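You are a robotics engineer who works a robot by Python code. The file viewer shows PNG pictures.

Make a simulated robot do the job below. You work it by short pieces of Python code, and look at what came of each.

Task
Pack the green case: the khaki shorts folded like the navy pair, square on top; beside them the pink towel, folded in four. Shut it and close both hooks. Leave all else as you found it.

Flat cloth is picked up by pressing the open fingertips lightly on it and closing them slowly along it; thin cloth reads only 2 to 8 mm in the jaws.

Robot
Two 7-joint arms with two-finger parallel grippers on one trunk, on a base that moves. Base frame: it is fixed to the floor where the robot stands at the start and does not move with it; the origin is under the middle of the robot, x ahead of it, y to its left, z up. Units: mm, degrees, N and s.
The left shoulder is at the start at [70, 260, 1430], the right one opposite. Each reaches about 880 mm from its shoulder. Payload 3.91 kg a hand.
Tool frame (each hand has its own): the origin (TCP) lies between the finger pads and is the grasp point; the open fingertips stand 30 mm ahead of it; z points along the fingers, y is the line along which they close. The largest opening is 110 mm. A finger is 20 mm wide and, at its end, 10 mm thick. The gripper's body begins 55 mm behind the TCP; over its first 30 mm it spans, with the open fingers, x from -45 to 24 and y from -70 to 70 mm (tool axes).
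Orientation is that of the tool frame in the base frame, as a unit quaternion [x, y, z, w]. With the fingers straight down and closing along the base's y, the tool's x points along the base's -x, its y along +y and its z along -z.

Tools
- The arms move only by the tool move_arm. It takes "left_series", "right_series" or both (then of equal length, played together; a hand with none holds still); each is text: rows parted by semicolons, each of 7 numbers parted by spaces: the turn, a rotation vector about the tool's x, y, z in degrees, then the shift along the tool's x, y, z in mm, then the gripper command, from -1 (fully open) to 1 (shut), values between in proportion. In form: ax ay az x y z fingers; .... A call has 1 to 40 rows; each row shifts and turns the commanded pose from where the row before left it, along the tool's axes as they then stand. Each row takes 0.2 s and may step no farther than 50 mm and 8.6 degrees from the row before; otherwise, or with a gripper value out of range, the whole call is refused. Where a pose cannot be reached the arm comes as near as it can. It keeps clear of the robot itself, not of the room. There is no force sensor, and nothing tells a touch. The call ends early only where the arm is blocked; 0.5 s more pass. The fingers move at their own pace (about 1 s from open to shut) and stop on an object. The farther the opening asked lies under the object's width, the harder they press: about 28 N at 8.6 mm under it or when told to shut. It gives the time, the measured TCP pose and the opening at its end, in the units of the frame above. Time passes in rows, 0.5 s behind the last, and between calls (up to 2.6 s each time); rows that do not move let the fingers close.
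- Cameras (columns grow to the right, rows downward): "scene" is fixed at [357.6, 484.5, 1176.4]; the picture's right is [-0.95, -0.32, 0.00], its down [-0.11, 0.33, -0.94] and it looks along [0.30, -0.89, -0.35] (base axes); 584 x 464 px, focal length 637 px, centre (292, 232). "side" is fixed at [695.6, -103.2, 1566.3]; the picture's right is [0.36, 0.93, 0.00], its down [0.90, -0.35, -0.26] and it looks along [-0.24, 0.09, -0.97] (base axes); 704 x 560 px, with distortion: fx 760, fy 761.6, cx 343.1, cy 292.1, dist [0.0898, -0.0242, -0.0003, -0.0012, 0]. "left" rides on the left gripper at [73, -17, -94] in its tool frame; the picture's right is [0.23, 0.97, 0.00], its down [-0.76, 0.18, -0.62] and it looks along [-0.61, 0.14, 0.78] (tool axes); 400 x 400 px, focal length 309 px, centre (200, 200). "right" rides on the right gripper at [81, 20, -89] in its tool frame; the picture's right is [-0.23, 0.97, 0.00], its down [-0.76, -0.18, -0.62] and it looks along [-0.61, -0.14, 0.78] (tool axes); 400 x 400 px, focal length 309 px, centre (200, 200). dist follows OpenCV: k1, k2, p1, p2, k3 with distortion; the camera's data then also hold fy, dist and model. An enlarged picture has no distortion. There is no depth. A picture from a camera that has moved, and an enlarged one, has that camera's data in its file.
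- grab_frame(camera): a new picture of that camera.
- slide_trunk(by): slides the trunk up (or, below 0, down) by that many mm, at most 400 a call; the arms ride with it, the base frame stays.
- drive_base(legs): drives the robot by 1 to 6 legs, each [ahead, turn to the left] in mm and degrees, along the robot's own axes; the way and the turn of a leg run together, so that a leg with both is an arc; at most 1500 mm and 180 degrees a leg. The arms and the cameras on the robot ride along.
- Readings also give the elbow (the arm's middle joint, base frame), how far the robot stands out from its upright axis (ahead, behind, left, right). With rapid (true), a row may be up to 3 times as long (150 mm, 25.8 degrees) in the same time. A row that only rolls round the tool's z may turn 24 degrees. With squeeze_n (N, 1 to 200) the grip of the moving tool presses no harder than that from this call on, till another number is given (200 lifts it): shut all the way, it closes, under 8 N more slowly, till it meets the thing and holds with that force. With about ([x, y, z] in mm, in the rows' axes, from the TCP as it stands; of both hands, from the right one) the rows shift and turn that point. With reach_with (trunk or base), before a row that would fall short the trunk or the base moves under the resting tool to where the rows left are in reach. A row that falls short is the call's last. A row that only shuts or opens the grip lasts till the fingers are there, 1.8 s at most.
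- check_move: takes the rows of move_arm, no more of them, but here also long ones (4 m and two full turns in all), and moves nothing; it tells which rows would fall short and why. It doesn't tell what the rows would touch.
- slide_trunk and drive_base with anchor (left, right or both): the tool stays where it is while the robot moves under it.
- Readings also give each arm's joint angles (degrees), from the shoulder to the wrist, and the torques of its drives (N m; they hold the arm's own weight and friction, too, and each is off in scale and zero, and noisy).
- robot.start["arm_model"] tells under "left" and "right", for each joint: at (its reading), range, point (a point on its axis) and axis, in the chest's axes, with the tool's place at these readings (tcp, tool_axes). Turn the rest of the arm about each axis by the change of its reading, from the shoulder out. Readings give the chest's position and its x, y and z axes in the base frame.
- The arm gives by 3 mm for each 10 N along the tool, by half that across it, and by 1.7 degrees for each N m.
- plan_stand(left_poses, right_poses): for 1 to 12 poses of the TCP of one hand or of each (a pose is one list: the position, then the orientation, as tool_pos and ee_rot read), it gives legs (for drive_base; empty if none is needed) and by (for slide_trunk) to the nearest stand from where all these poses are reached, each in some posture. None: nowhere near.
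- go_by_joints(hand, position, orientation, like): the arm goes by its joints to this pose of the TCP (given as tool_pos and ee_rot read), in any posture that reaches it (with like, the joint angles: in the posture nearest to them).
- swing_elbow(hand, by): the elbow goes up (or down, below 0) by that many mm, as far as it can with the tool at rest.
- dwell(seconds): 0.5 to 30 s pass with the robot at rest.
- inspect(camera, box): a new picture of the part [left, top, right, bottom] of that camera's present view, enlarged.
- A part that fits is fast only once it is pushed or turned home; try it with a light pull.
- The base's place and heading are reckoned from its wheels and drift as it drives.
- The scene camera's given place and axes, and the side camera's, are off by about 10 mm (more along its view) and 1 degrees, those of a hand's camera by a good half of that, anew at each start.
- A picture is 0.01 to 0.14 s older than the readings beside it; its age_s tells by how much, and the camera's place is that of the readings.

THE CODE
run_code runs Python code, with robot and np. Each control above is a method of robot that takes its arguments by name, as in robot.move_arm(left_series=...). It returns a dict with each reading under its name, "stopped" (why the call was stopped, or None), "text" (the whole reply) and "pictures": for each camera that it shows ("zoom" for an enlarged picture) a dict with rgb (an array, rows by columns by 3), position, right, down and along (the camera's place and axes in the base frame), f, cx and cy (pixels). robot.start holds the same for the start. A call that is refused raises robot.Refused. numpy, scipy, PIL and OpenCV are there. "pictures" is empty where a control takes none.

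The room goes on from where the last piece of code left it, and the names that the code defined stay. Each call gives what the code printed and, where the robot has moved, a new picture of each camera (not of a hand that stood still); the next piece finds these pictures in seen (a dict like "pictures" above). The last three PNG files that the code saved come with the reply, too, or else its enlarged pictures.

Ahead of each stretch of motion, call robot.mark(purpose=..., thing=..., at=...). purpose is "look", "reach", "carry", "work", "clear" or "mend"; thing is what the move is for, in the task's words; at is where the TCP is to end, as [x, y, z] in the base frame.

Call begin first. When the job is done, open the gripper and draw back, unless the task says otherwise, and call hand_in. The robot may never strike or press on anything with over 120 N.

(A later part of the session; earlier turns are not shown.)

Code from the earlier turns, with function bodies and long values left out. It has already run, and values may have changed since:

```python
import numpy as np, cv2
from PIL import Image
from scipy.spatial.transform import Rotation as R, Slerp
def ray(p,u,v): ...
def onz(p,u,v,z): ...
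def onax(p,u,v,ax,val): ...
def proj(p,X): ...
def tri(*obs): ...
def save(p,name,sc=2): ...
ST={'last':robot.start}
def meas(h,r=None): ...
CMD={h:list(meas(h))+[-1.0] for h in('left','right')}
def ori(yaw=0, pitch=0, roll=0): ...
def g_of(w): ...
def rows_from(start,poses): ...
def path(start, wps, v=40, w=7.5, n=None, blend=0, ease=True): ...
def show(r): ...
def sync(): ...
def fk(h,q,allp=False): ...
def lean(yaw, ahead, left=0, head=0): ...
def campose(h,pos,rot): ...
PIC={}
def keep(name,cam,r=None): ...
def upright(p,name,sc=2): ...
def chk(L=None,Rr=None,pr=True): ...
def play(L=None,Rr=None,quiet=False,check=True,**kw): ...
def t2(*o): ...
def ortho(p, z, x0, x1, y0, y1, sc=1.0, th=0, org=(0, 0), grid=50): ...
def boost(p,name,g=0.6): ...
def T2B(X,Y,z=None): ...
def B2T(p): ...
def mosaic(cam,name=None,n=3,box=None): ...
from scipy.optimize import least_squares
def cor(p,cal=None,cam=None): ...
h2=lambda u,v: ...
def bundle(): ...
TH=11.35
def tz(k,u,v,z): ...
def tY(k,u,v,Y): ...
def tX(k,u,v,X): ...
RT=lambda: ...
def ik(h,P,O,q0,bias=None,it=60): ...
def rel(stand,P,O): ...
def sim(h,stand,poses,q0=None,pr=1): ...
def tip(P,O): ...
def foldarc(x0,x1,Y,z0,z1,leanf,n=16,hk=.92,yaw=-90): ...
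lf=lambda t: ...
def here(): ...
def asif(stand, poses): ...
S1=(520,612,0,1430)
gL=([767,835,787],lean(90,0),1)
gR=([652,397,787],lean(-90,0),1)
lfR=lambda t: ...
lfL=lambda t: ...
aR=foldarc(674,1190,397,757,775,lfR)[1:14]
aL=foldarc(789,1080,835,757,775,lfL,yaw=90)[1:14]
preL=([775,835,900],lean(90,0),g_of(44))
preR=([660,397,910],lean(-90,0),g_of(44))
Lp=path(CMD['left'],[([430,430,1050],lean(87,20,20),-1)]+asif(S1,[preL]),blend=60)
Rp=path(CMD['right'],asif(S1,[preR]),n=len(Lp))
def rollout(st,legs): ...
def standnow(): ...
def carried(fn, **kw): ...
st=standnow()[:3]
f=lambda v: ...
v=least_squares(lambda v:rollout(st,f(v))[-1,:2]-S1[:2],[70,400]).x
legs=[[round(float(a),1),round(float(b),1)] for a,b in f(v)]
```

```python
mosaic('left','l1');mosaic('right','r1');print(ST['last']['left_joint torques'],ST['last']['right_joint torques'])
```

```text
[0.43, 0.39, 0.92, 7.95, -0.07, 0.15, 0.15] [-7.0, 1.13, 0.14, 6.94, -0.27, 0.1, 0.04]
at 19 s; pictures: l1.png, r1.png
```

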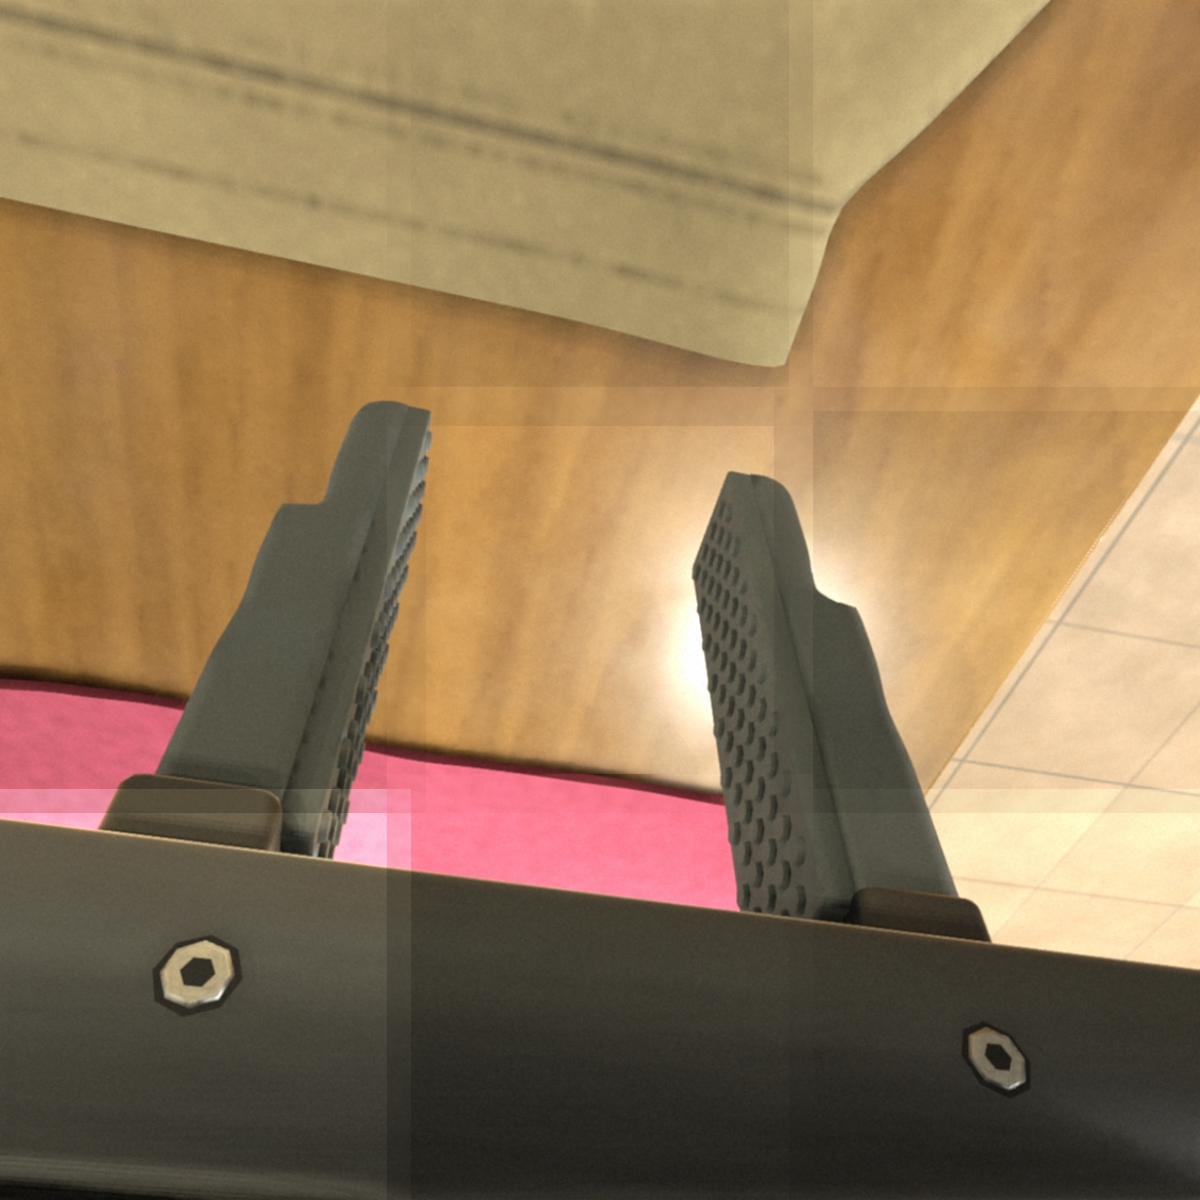

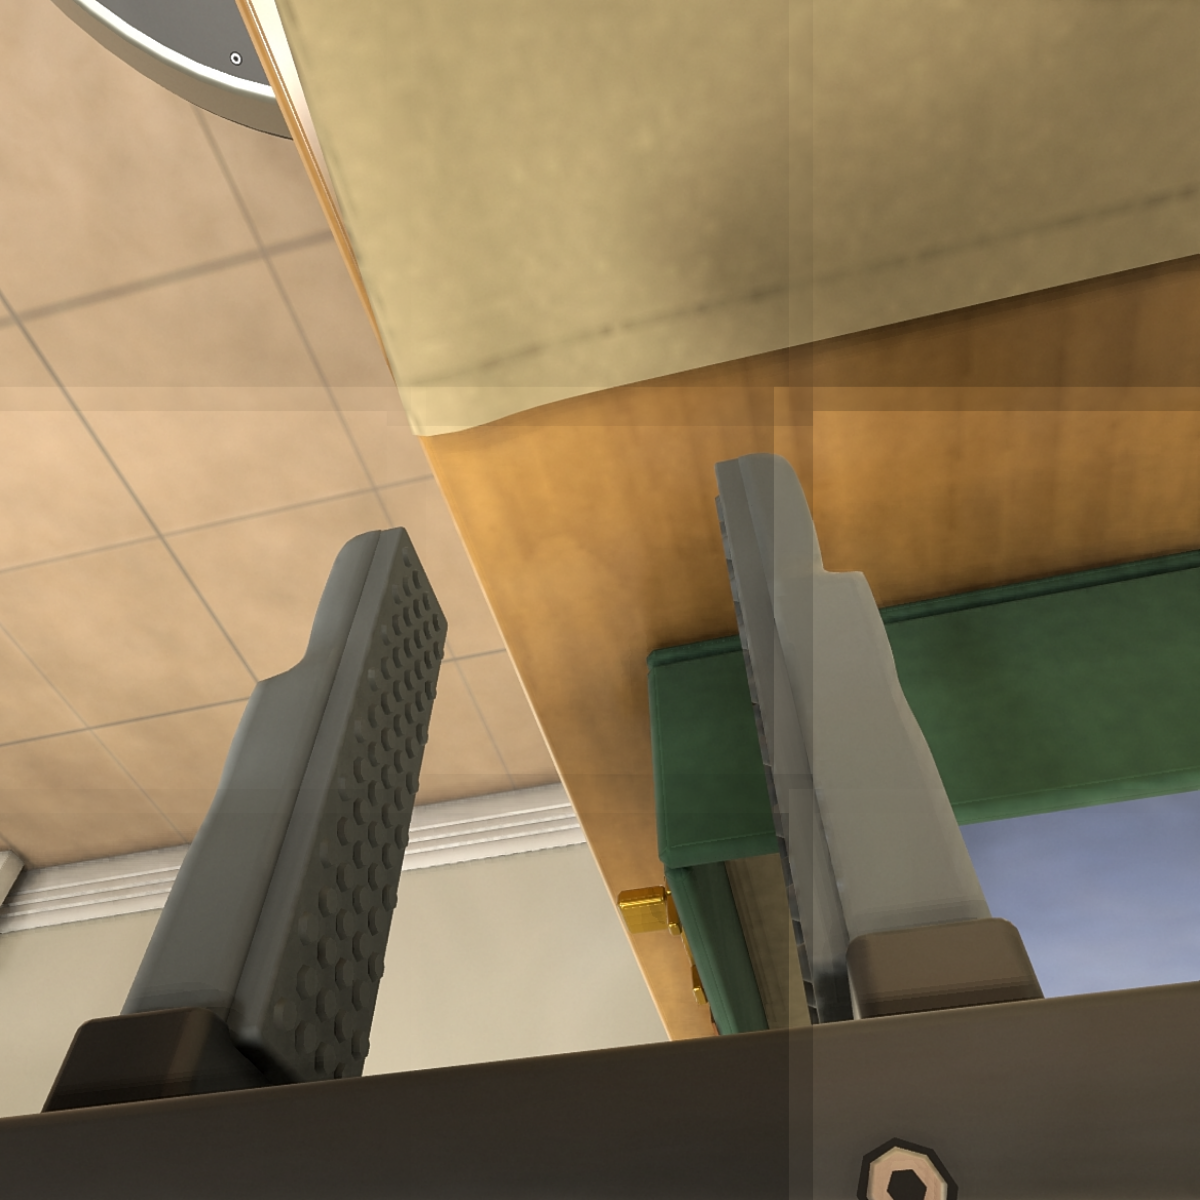

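```python
ORG=np.zeros(2)
def T2B(X,Y,z=None):
    c,s=np.cos(np.radians(TH)),np.sin(np.radians(TH));v=[ORG[0]+c*X-s*Y,ORG[1]+s*X+c*Y]
    return np.array(v if z is None else v+[z])
def B2T(p):
    c,s=np.cos(np.radians(TH)),np.sin(np.radians(TH));a,b=p[0]-ORG[0],p[1]-ORG[1];return np.array([c*a+s*b,-s*a+c*b]+list(p[2:]))
def tAx(k,u,v,ax,val):
    o,d=ray(cor(k),u,v);o=B2T(o);d=RT().inv().apply(d);return o+d*(val-o[ax])/d[ax]
tX=lambda k,u,v,X:tAx(k,u,v,0,X);tY=lambda k,u,v,Y:tAx(k,u,v,1,Y)
print('waist corner',tz('l1',785,365,757),'band',tz('l1',840,212,757),'waist edge',tz('l1',0,199,757),'side',tz('l1',1050,0,757))
print('edge L',tz('l1',1199,393,755),tz('l1',930,800,755))
print('hem corner',tz('r1',418,436,757),'hem',tz('r1',1199,254,757),tz('r1',600,391,757),'side',tz('r1',277,0,757))
print('edge R',tz('r1',237,0,755),tz('r1',420,440,755),tz('r1',668,1038,755))
print('case',tz('r1',648,655,757),tz('r1',1199,549,757),tz('r1',666,864,838))
for k,h,pts in[('l1','left',[(-1,10,430,411),(1,10,729,471),(1,-10,692,573)]),('r1','right',[(-1,10,404,527),(-1,-10,448,627),(1,10,715,463)])]:
    for s,x,u,v in pts: print(k,proj(cor(k),PIC[k]['tp']+PIC[k]['tr'].apply([x,s*21.9,30]))-[u,v])
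```

```text
waist corner [712.6 857.2 757. ] band [712.5 816.7 757. ] waist edge [911.  855.3 757. ] side [684.5 766.5 757. ]
edge L [596.5 842.3 755. ] [ 595.2 1021.2  755. ]
hem corner [592.5 371.  757. ] hem [800.3 370.6 757. ] [645.9 371.7 757. ] side [601.1 476.3 757. ]
edge R [592.1 478.4 755. ] [591.9 368.7 755. ] [590.7   9.6 755. ]
case [637.9 273.8 757. ] [813.2 274.3 757. ] [638.3 269.2 838. ]
l1 [ 2.3 -2.9]
l1 [-5.4 -3.7]
l1 [-5.9 -2.8]
r1 [-1.3 -0.2]
r1 [0.1 3.1]
r1 [-11.2   2.8]
at 19 s; pictures: none, as the robot has not moved
```

```python
ORG=T2B(-19,0)
def TP(P,O,g): return (T2B(*P),RT()*O,g)
def cmdT(h): return B2T(CMD[h][0]),RT().inv()*CMD[h][1],CMD[h][2]
def pathT(h,wps,**kw):
    return path(CMD[h],[(None if P is None else T2B(*P),None if O is None else RT()*O,g) for P,O,g in wps],**kw)
def both(wl,wr,**kw):
    n=kw.pop('n',None) or max(len(pathT('left',wl,**kw)),len(pathT('right',wr,**kw)))
    return pathT('left',wl,n=n,**kw),pathT('right',wr,n=n,**kw)
def showT(r=None):
    r=r or ST['last']
    for h in('left','right'):
        p,s=meas(h,r);print(' ',h,'tip',B2T(p+s.apply([0,0,30])),'err',RT().inv().apply(p-CMD[h][0]),'w',r[h+'_gripper_width'],'tq',r[h+'_joint torques'])
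robot.mark(purpose='reach',thing='khaki shorts',at=T2B(647,397,787).round().tolist())
r=play(*both([([763,836,803],lean(90,0),None)],[([647,397,803],lean(-90,0),None)],v=30));showT()
mosaic('left','l2');mosaic('right','r2');
```

```text
t 20.5 stopped None
  left [565.5 966.2 803.1] err [0.6 0.1 0.1] 0.2deg w 43.7 j [-25.5, 4.9, -14.8, 106.1, 12.1, -79.8, 94.6]
  right [538.2 512.6 802.8] err [ 0.6 -0.2 -0.2] 0.1deg w 43.9 j [-33.1, 24.7, -31.6, 111.6, -1.9, -71.2, 130.1]
  left tip [763.7 836.1 773.1] err [0.6 0.  0.1] w 43.7 tq [-2.41, -0.36, 0.48, 7.56, -0.1, 0.11, 0.12]
  right tip [647.5 396.6 772.8] err [ 0.6 -0.3 -0.2] w 43.9 tq [-6.22, 1.0, 0.42, 5.82, -0.14, 0.1, -0.09]
at 21 s; pictures: scene, right, left, side, l2.png, r2.png
```

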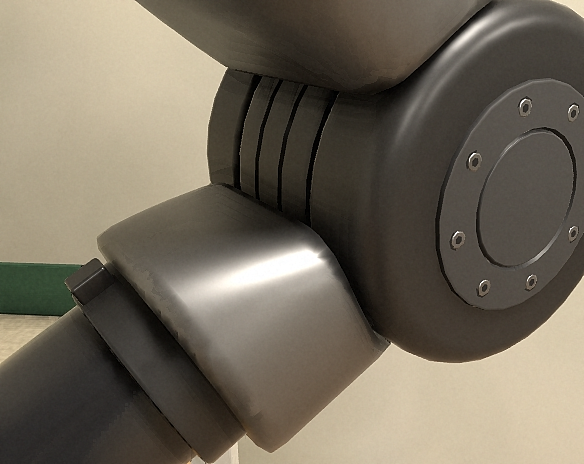

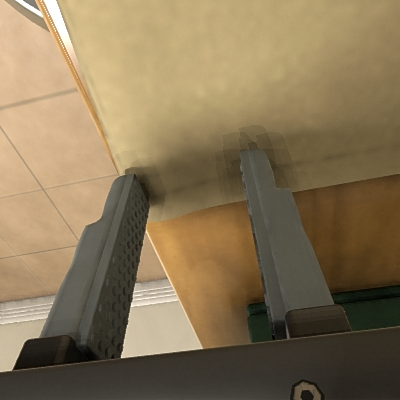

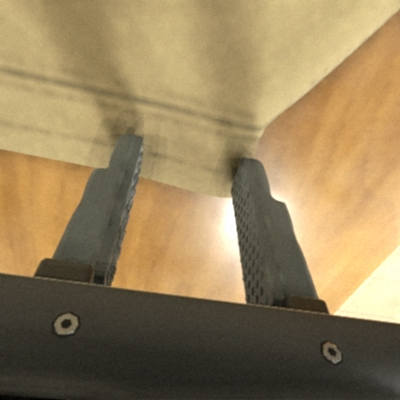

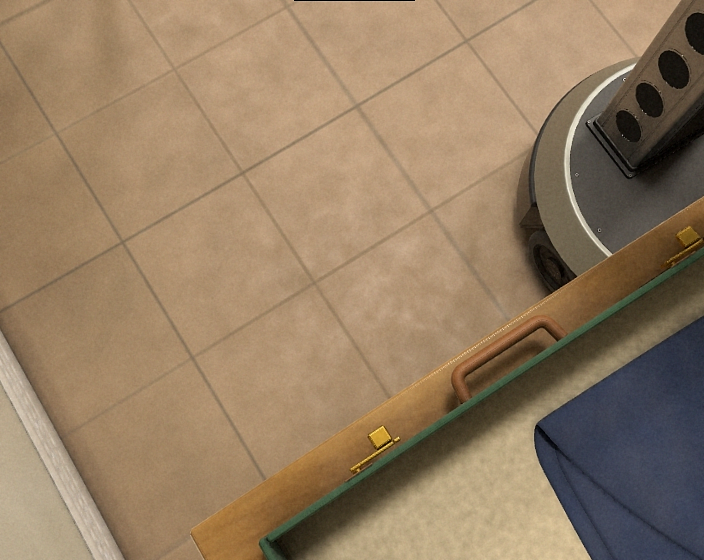

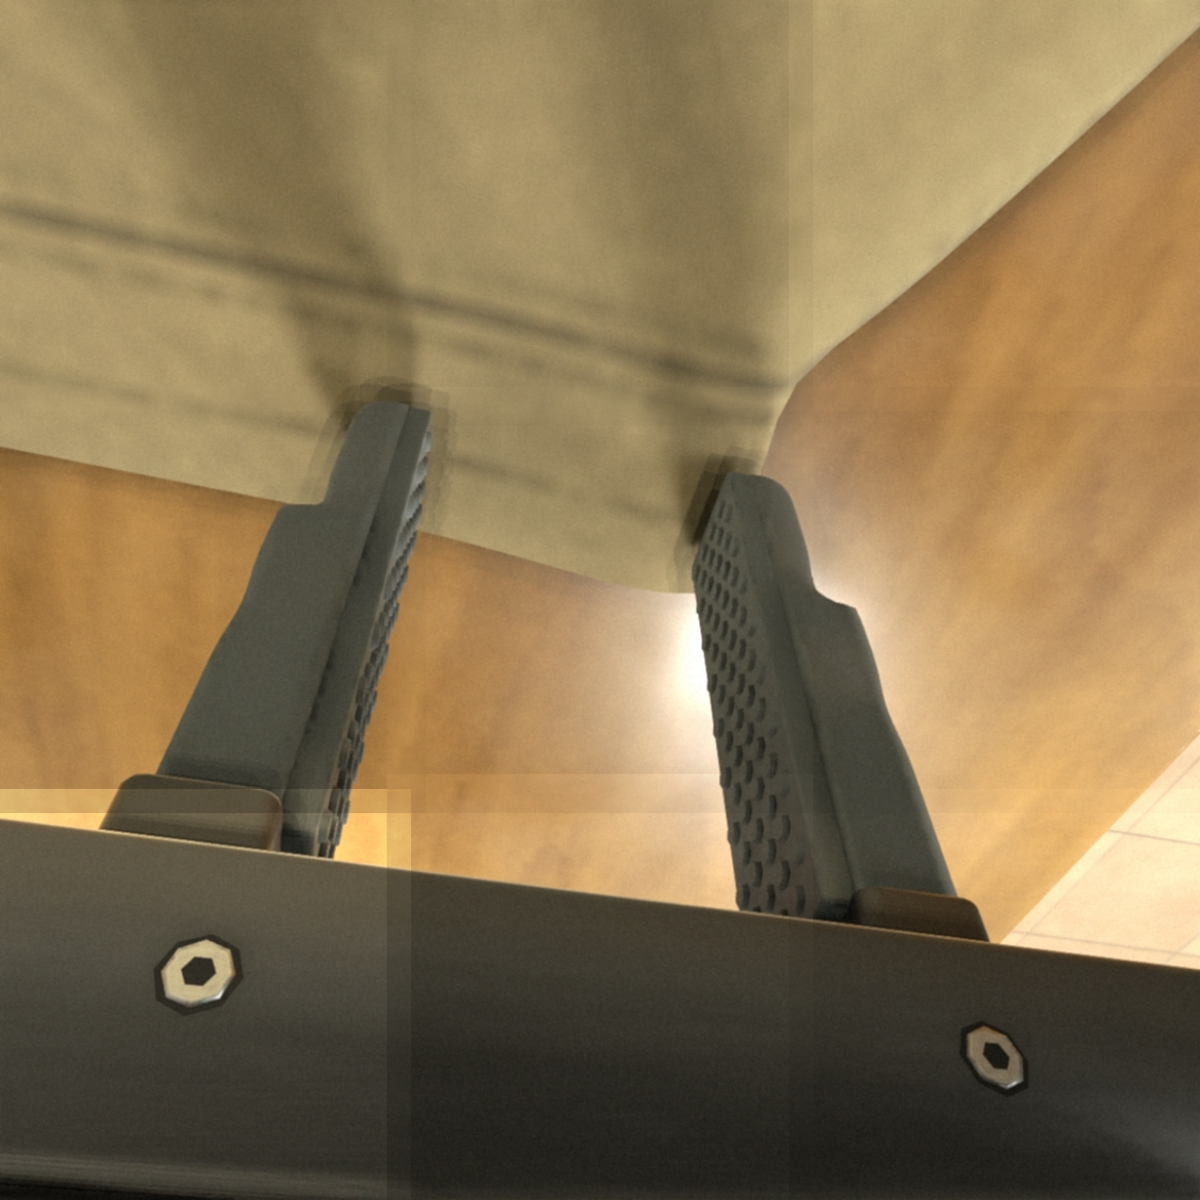

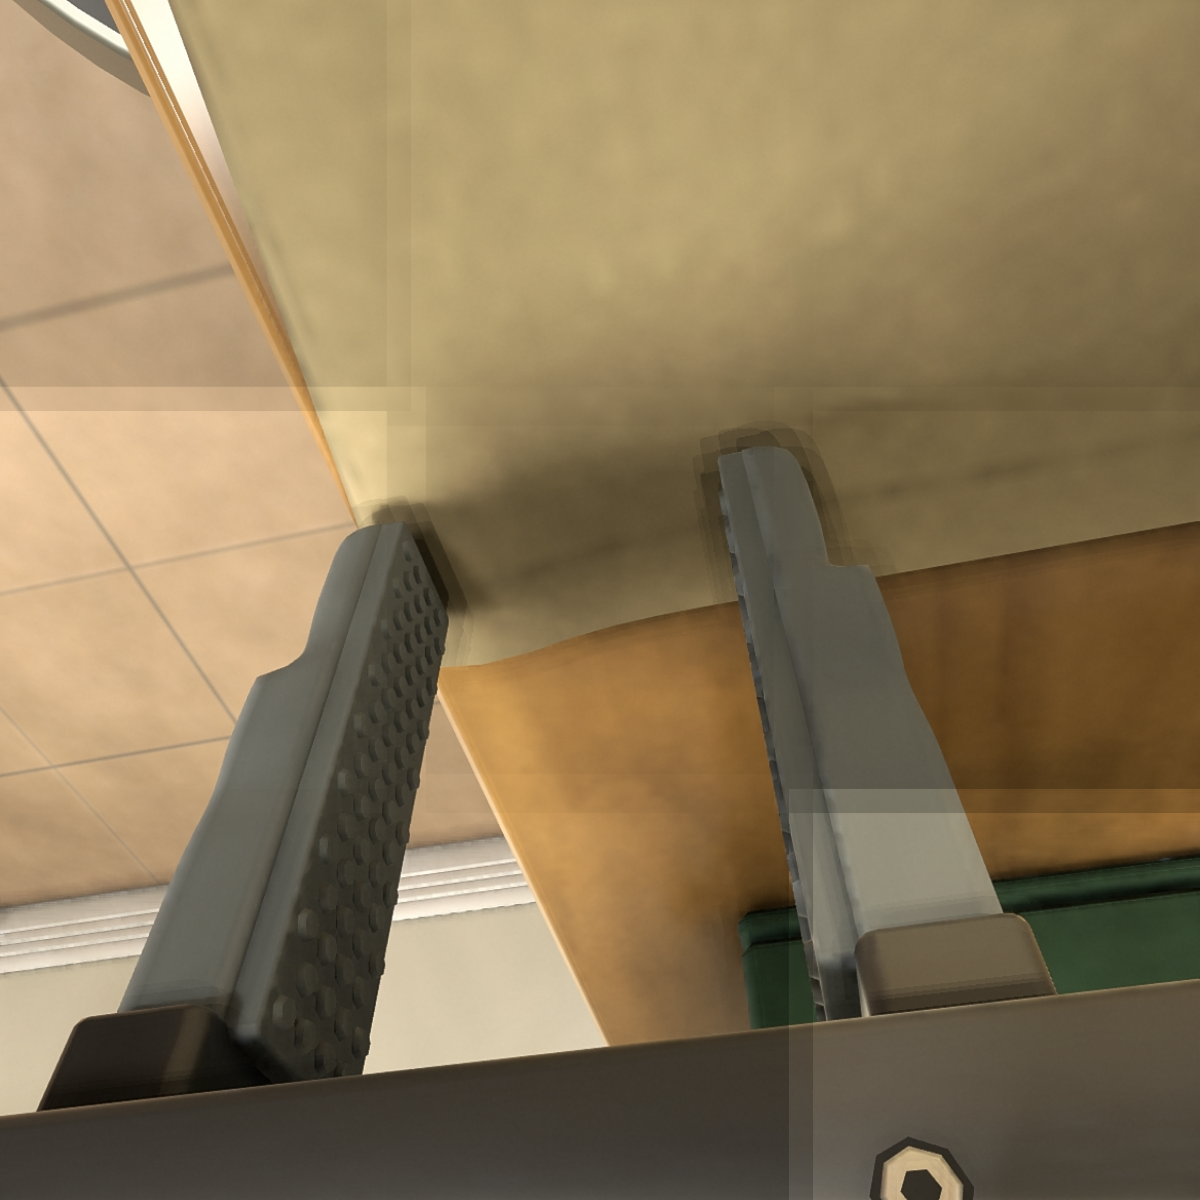

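```python
def edge_at(k,pts,z,X):
    a,b=[tz(k,u,v,z) for u,v in pts];return a[1]+(b[1]-a[1])*(X-a[0])/(b[0]-a[0])
for z in(752,757,762,767,772):
    print(z,'waist',round(edge_at('l1',[(300,260),(560,316)],z,810)-edge_at('l2',[(0,448),(270,500)],z,810),1),
      'hem',round(edge_at('r1',[(600,391),(1000,298)],z,700)-edge_at('r2',[(700,608),(1199,521)],z,700),1),
      'band',tz('l1',838,213,z)-tz('l2',793,386,z),'case',tz('r1',648,653,z)-tz('r2',742,913,z))
print(tri((cor('l1'),838,213),(cor('l2'),793,386)),tri((cor('r1'),648,653),(cor('r2'),742,913)))
```

```text
752 waist -4.8 hem 5.5 band [ 1.1 -1.9  0. ] case [-1.   4.7  0. ]
757 waist -3.2 hem 3.8 band [ 1. -1.  0.] case [-0.7  1.3  0. ]
762 waist -1.5 hem 2.0 band [0.9 0.  0. ] case [-0.5 -2.2  0. ]
767 waist 0.2 hem 0.2 band [0.8 1.  0. ] case [-0.2 -5.7  0. ]
772 waist 1.9 hem -1.6 band [0.7 2.  0. ] case [ 0.1 -9.1  0. ]
(array([539.4, 940.4, 761.9]), [0.4, 0.4]) (array([571.8, 396.9, 759.1]), [0.3, 0.3])
at 21 s; pictures: none, as the robot has not moved
```

```python
def wrench(h,r=None):
    r=r or ST['last'];q=r[h+'_joint angles'];p,o,pts,axs=fk(h,q,True)
    return np.cross(axs,p+o@[0,0,30]-pts)/1000.,np.array(r[h+'_joint torques'])
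B0={h:wrench(h)[1] for h in('left','right')}
def force(h):
    J,t=wrench(h);d=t-B0[h];return -np.linalg.lstsq(J*np.array([1,1,1,1,2,2,0])[:,None],d*np.array([1,1,1,1,2,2,0]),rcond=None)[0]
def dz(zl=None,zr=None,n=2):
    a={}
    for h,z,k in(('left',zl,'L'),('right',zr,'Rr')):
        if z is not None:
            P,O,g=cmdT(h);t=P+O.apply([0,0,30]);a[k]=pathT(h,[(P+[0,0,z-t[2]],None,None)],n=n)
    r=play(quiet=True,**a);showT();print('   F',force('left'),force('right'));return r
r=dz(763,763)
```

```text
left tip [763.4 836.  763.7] err [ 0.3 -0.   0.7] w 43.7 tq [-1.07, -0.51, 0.79, 6.84, -0.1, 0.12, 0.18]
  right tip [647.6 397.  763.2] err [ 0.6 -0.   0.2] w 43.7 tq [-5.33, 2.52, -0.38, 5.66, -0.14, 0.16, -0.06]
   F [-1.8  0.1  3.1] [-0.5  0.8  0.5]
at 21 s; pictures: scene, right, left, side
```

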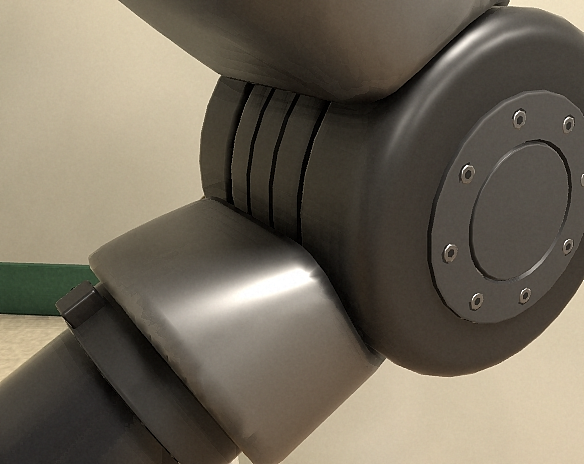

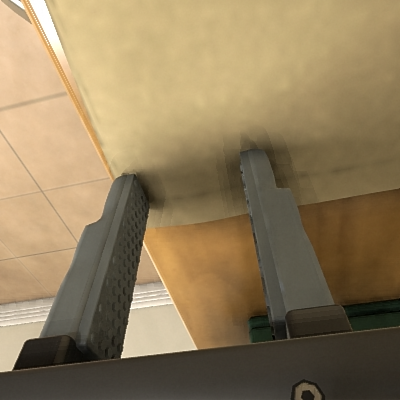

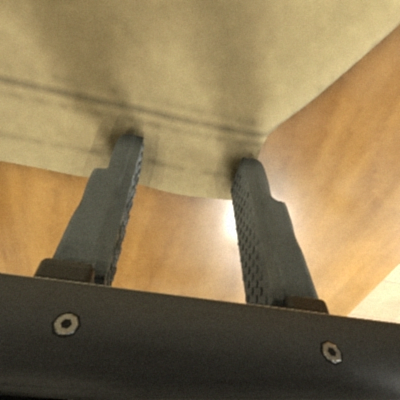

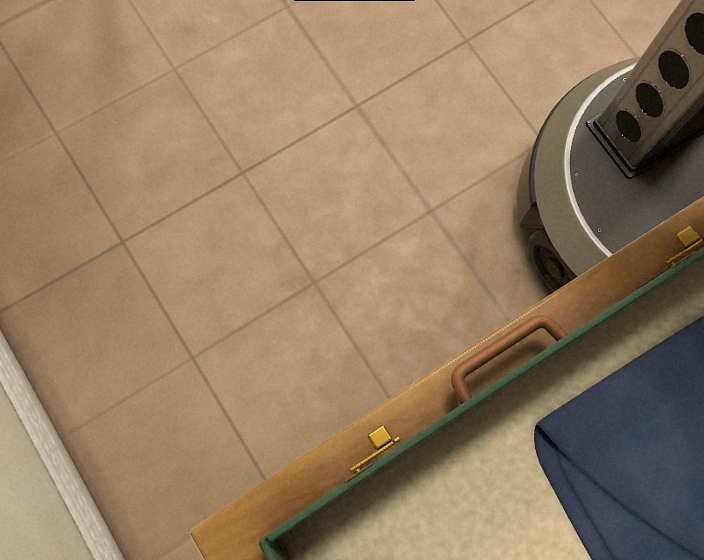

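```python
r=dz(760,760,1)
```

```text
left tip [763.5 836.  763.1] err [ 0.3 -0.   3.1] w 43.4 tq [-2.59, -1.26, 0.76, 5.17, -0.29, 0.16, 0.13]
  right tip [647.5 396.8 762.6] err [ 0.5 -0.1  2.6] w 43.7 tq [-5.23, 2.62, -0.28, 3.88, -0.1, 0.22, 0.02]
   F [-1.3  1.3  9. ] [-1.1  0.7  7.5]
at 22 s; pictures: scene, side
```

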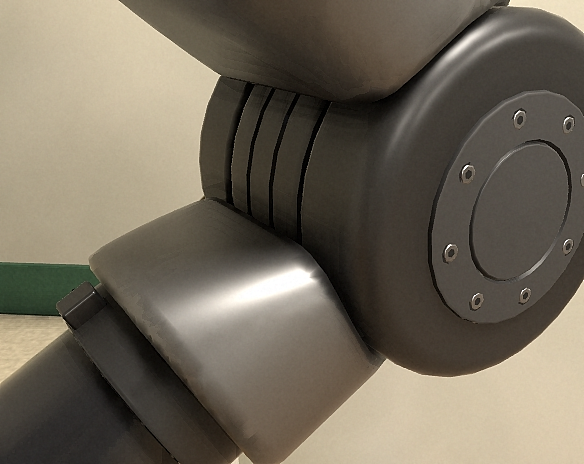

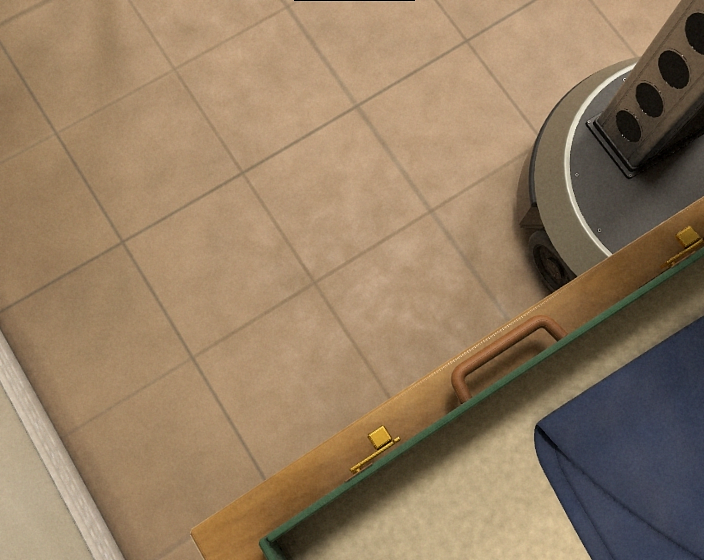

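```python
def pinch(h,w0,still=0,n=9,rise=0,hold=2):
    # close from w0 along the tool's y; 'still' is the direction (table frame) of the finger that stays put, 0 for neither
    P,O,g=CMD[h];d=RT().apply(np.array(still,float)) if np.any(still) else np.zeros(3);out=[]
    for i in range(1,n+1):
        w=w0*(1-i/n);out.append((P+d*min(w0-w,w0-3)/2+[0,0,rise*i/n],O,g_of(w)))
    return out+[out[-1]]*hold
robot.mark(purpose='work',thing='khaki shorts',at=T2B(667,397,792).round().tolist())
r=play(pinch('left',44,[1,0,0],rise=.5),pinch('right',44,[1,0,0],rise=.5));showT()
mosaic('left','l3',2);mosaic('right','r3',2);
```

```text
t 29.4 stopped None
  left [584.6 969.2 793.4] err [-0.4 -0.9  2.9] 0.3deg w 5.5 j [-22.4, 3.4, -13.3, 102.3, 11.3, -79.4, 93.3]
  right [556.7 516.4 792.8] err [-1.  -0.5  2.3] 0.2deg w 5.7 j [-31.6, 21.6, -27.4, 108.8, -6.5, -70.9, 129.1]
  left tip [783.  835.2 763.4] err [-0.6 -0.8  2.9] w 5.5 tq [0.17, 1.69, 0.86, 6.43, 0.31, 0.57, 0.11]
  right tip [666.5 396.8 762.8] err [-1.1 -0.3  2.3] w 5.7 tq [-4.76, 2.82, 1.58, 4.88, 0.32, 0.11, 0.0]
at 29 s; pictures: scene, right, left, side, l3.png, r3.png
```

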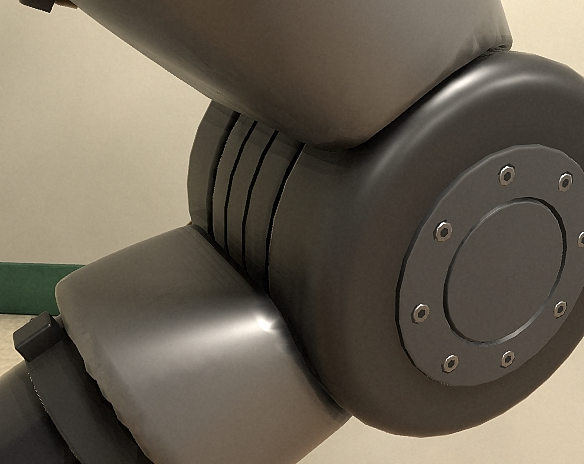

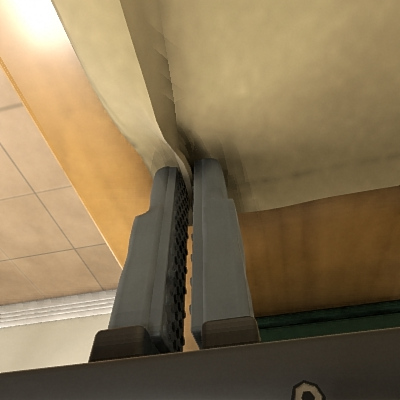

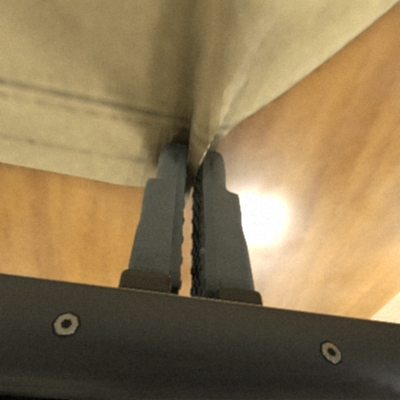

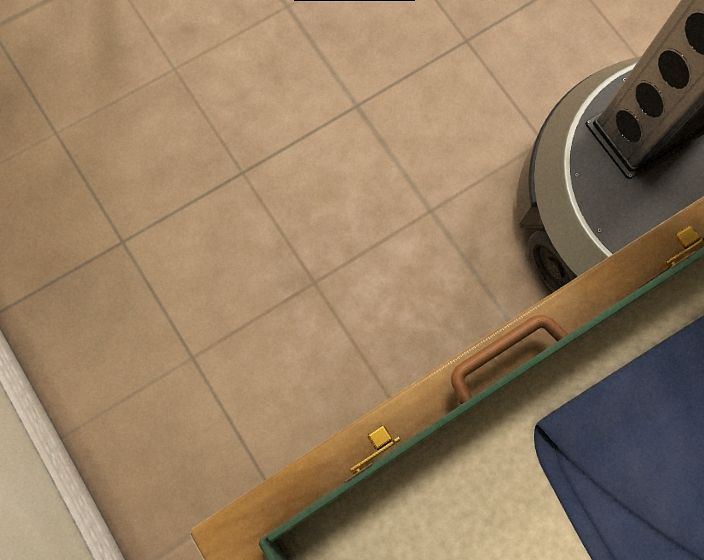

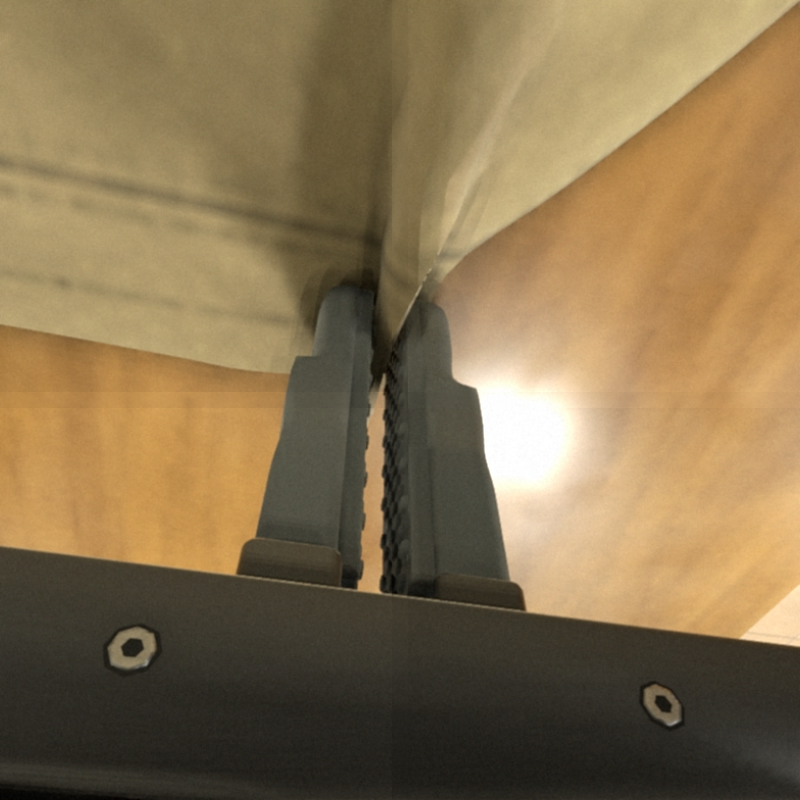

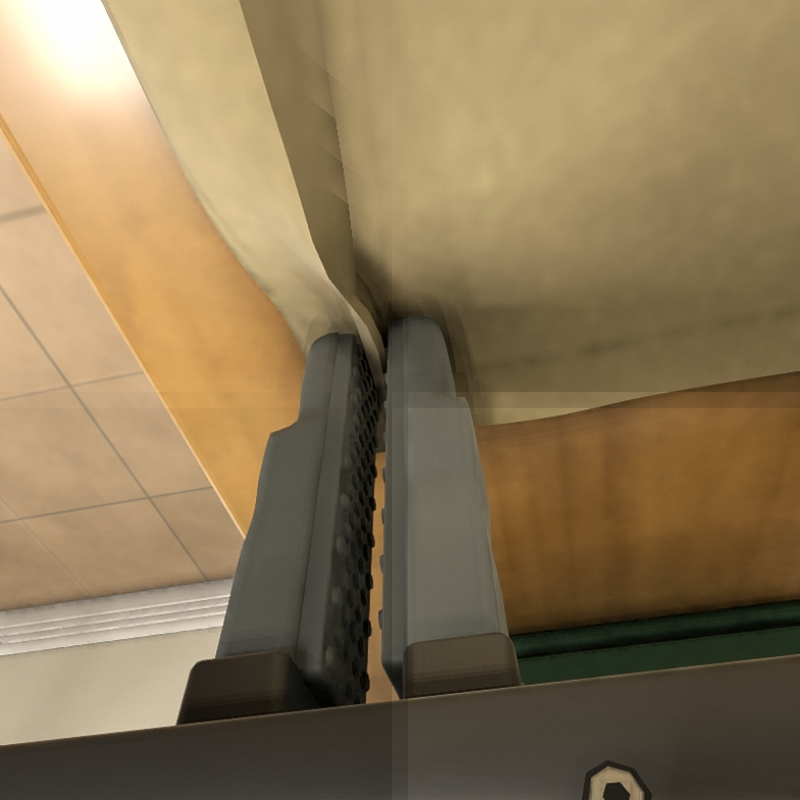

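```python
ZT=760.
def arcpose(u,x0,x1,Y,z0,z1,O,hk=.92):
    r=(x1-x0)/2;t=(u+1)/2
    return TP(tip([(x0+x1)/2+u*r,Y,z0+(z1-z0)*t+hk*abs(r)*(1-abs(u)**1.4)],O),O,1)
uR=lambda u:arcpose(u,667.5,1192,397,763,772,lean(-90,np.interp(u,[-1,-.8,-.1,.1,.7],[0,0,22,22,0])))
uL=lambda u:arcpose(u,783.5,1083,835.5,763,772,lean(90,0))
U1=[-.985,-.94,-.87,-.79,-.70,-.61,-.52,-.42,-.31,-.19,-.06,.07,.2,.32,.43,.53,.62,.68,.70]
robot.mark(purpose='work',thing='khaki shorts',at=uR(.7)[0].round().tolist())
r=play([uL(u) for u in U1],[uR(u) for u in U1]);showT()
mosaic('left','l4',2);mosaic('right','r4',2);
```

```text
t 33.6 stopped None
  left [ 835.6 1019.8  855.3] err [0.9 0.1 0.5] 0.4deg w 5.5 j [14.1, -1.3, -7.0, 76.9, 9.2, -90.9, 88.9]
  right [995.4 604.5 895.4] err [ 0.6 -0.1 -0.1] 0.2deg w 2.3 j [28.5, -1.6, -3.1, 62.3, -11.8, -90.8, 104.1]
  left tip [1039.1  835.6  825.3] err [ 0.9 -0.1  0.5] w 5.5 tq [17.87, -0.47, 0.32, 8.9, 0.07, 0.05, 0.15]
  right tip [1114.   396.7  865.4] err [ 0.6 -0.2 -0.1] w 2.3 tq [21.58, -1.0, 0.35, 6.92, -0.01, 0.07, -0.08]
at 34 s; pictures: scene, right, left, side, l4.png, r4.png
```

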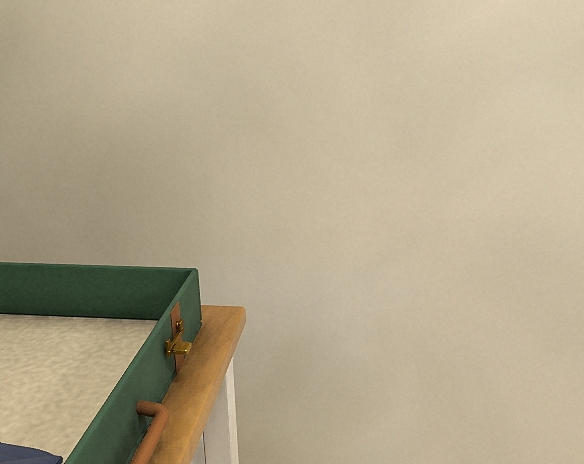

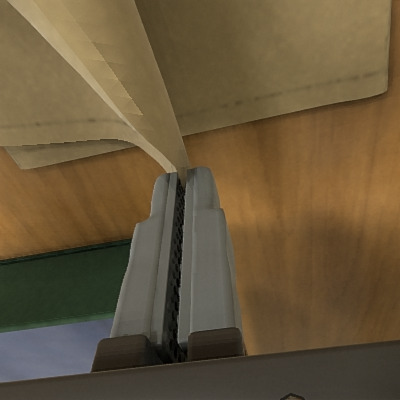

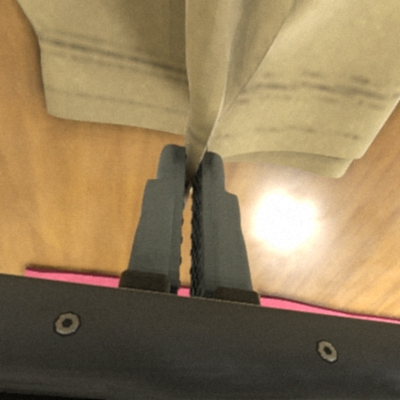

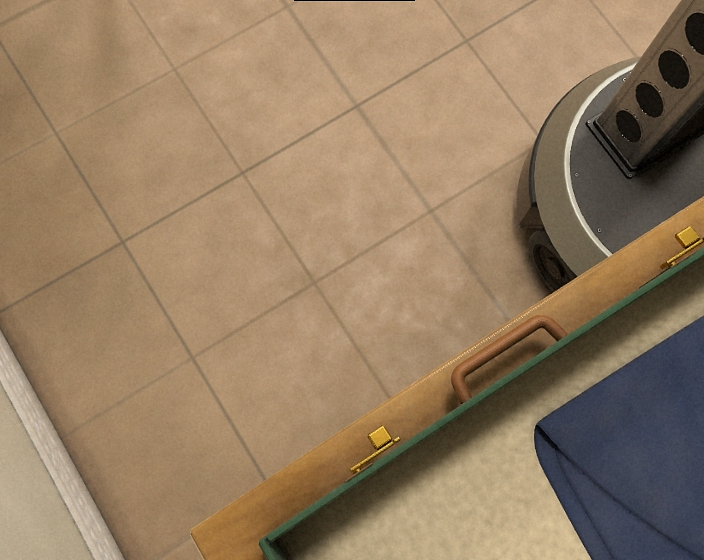

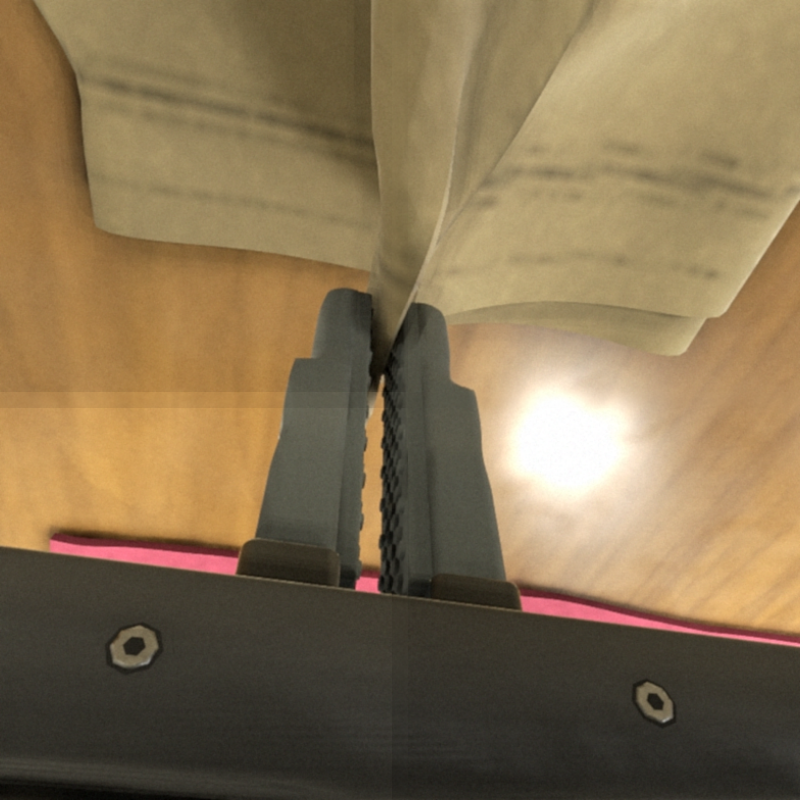

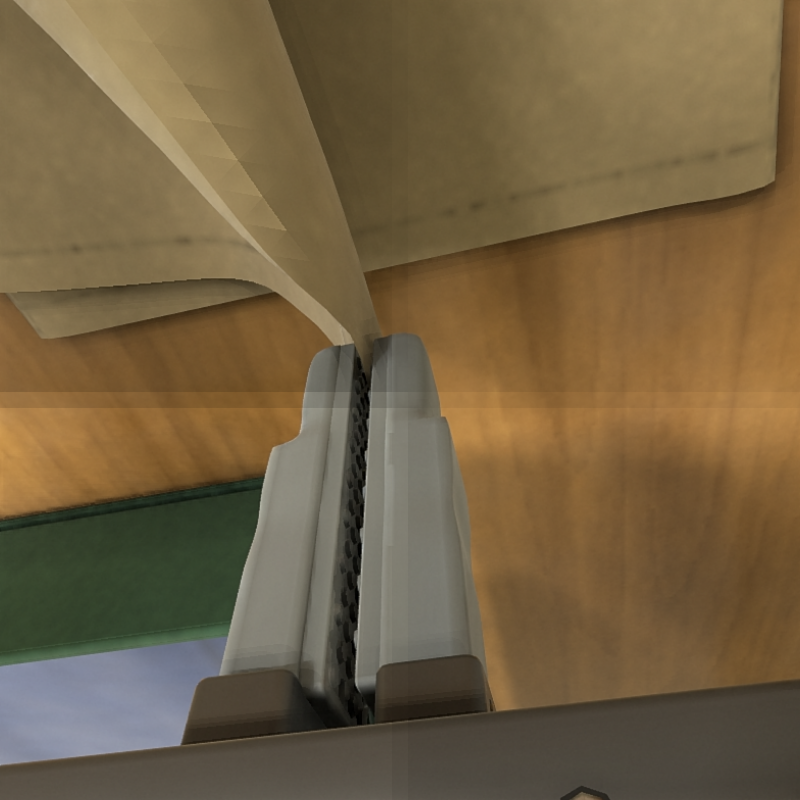

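```python
print('far waist',tz('l4',97,231,763),'band',tz('l4',79,77,763),'edge',tz('l4',365,270,763))
print('fold at waist',tz('l4',688,353,768),tz('l4',722,317,780))
print('far hem',tz('r4',775,183,763),'edge',tz('r4',370,271,763),'far inner',tz('r4',44,338,763),'top hem',tz('r4',0,294,768),tz('r4',230,279,790))
print('towel far corner',tz('l4',50,537,764))
Image.fromarray(ortho(cor('r4'),764,850,1350,250,550,2,TH,ORG)).save('o1.png')
Image.fromarray(ortho(cor('l4'),764,850,1250,700,950,2,TH,ORG)).save('o2.png')
```

```text
far waist [1125.9  858.6  763. ] band [1127.1  813.9  763. ] edge [1041.3  853.1  763. ]
fold at waist [924.8 856.6 768. ] [929.9 835.1 780. ]
far hem [1247.4  373.   763. ] edge [1103.3  372.9  763. ] far inner [967.4 374.5 763. ] top hem [966.6 398.  768. ] [1061.9  393.7  790. ]
towel far corner [1159.5 1021.6  764. ]
at 34 s; pictures: o1.png, o2.png
```

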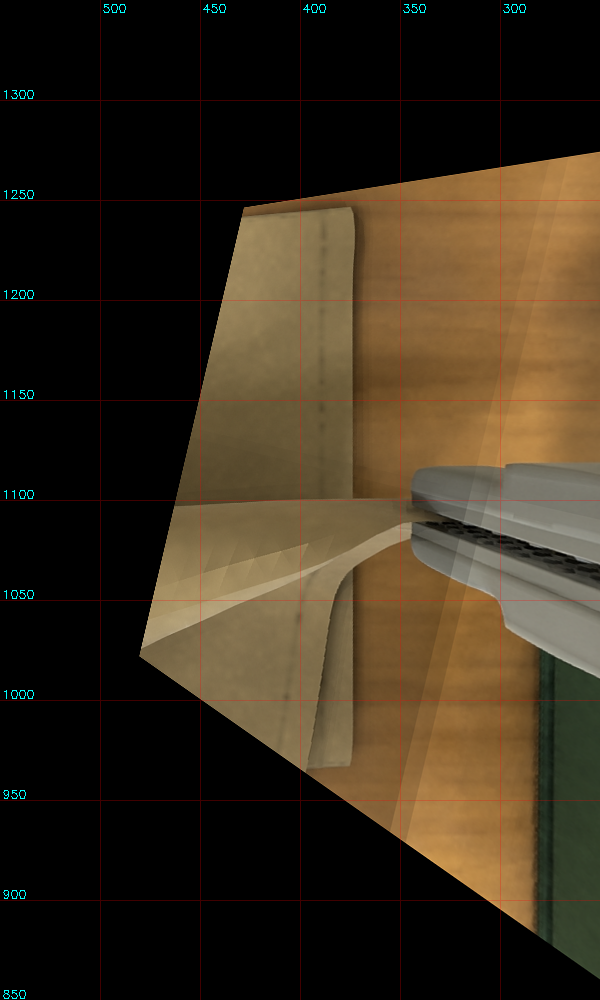

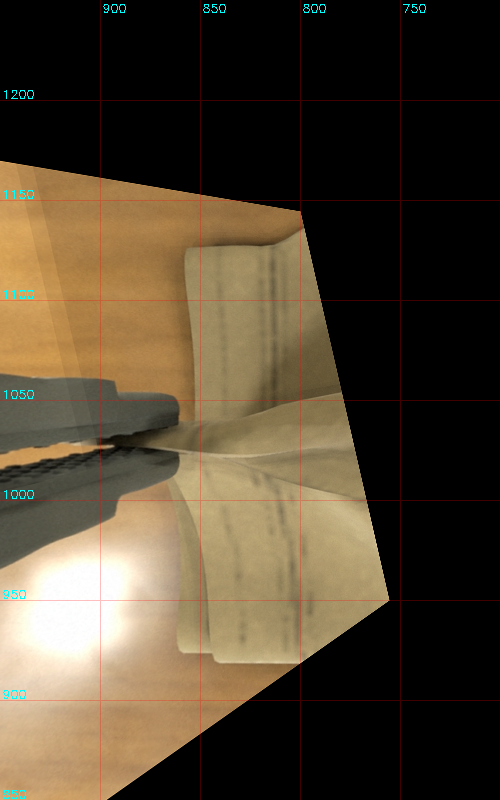

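```python
robot.mark(purpose='work',thing='khaki shorts',at=T2B(1195,392,802).round().tolist())
r=carried(robot.slide_trunk,by=-120,anchor='both');showT()
OR_=lean(-90,3)
L,Rr=both([(tip([1068,836,773],lean(90,0)),None,1)],[(tip([1160,393,815],lean(-90,1)),lean(-90,1),1),(tip([1194,392,773],OR_),OR_,1)],v=24,blend=20)
r=play(L,Rr);showT()
mosaic('left','l5',2);mosaic('right','r5',2);
```

```text
[378.3, 711.4, 10.1] [ 533.8  622.5   -1.1 1310.5]
t 36.2 stopped None
  left [ 835.6 1019.6  855.8] err [ 0.9 -0.1  1. ] 0.4deg w 5.5 j [16.3, 1.0, -9.5, 96.5, 8.6, -112.5, 91.9]
  right [995.6 604.9 895.8] err [0.8 0.3 0.3] 0.2deg w 2.3 j [30.4, -5.1, 2.4, 81.1, -15.5, -112.0, 103.7]
  left tip [1039.   835.4  825.8] err [ 0.8 -0.3  1. ] w 5.5 tq [18.07, -1.1, 0.84, 7.67, -0.17, 0.13, 0.02]
  right tip [1114.3  397.   865.8] err [0.8 0.1 0.3] w 2.3 tq [23.29, -1.43, -0.74, 6.73, -0.18, 0.12, -0.02]
t 38.0 stopped None
  left [ 864.9 1025.5  805.1] err [ 0.9 -0.6  2.1] 0.2deg w 5.5 j [19.2, -0.7, -7.4, 82.4, 8.8, -101.6, 89.7]
  right [1074.1  615.6  803.7] err [0.8 0.3 0.7] 0.1deg w 2.3 j [43.5, -1.3, -3.8, 40.3, -10.5, -80.7, 102.9]
  left tip [1068.9  835.2  775.1] err [ 0.8 -0.8  2.1] w 5.5 tq [19.2, 1.42, 1.09, 7.96, -0.01, 0.22, 0.1]
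  right tip [1194.8  392.2  773.7] err [0.8 0.2 0.7] w 2.3 tq [27.64, -0.01, 0.89, 7.23, 0.23, 0.33, -0.11]
at 38 s; pictures: scene, right, left, side, l5.png, r5.png
```

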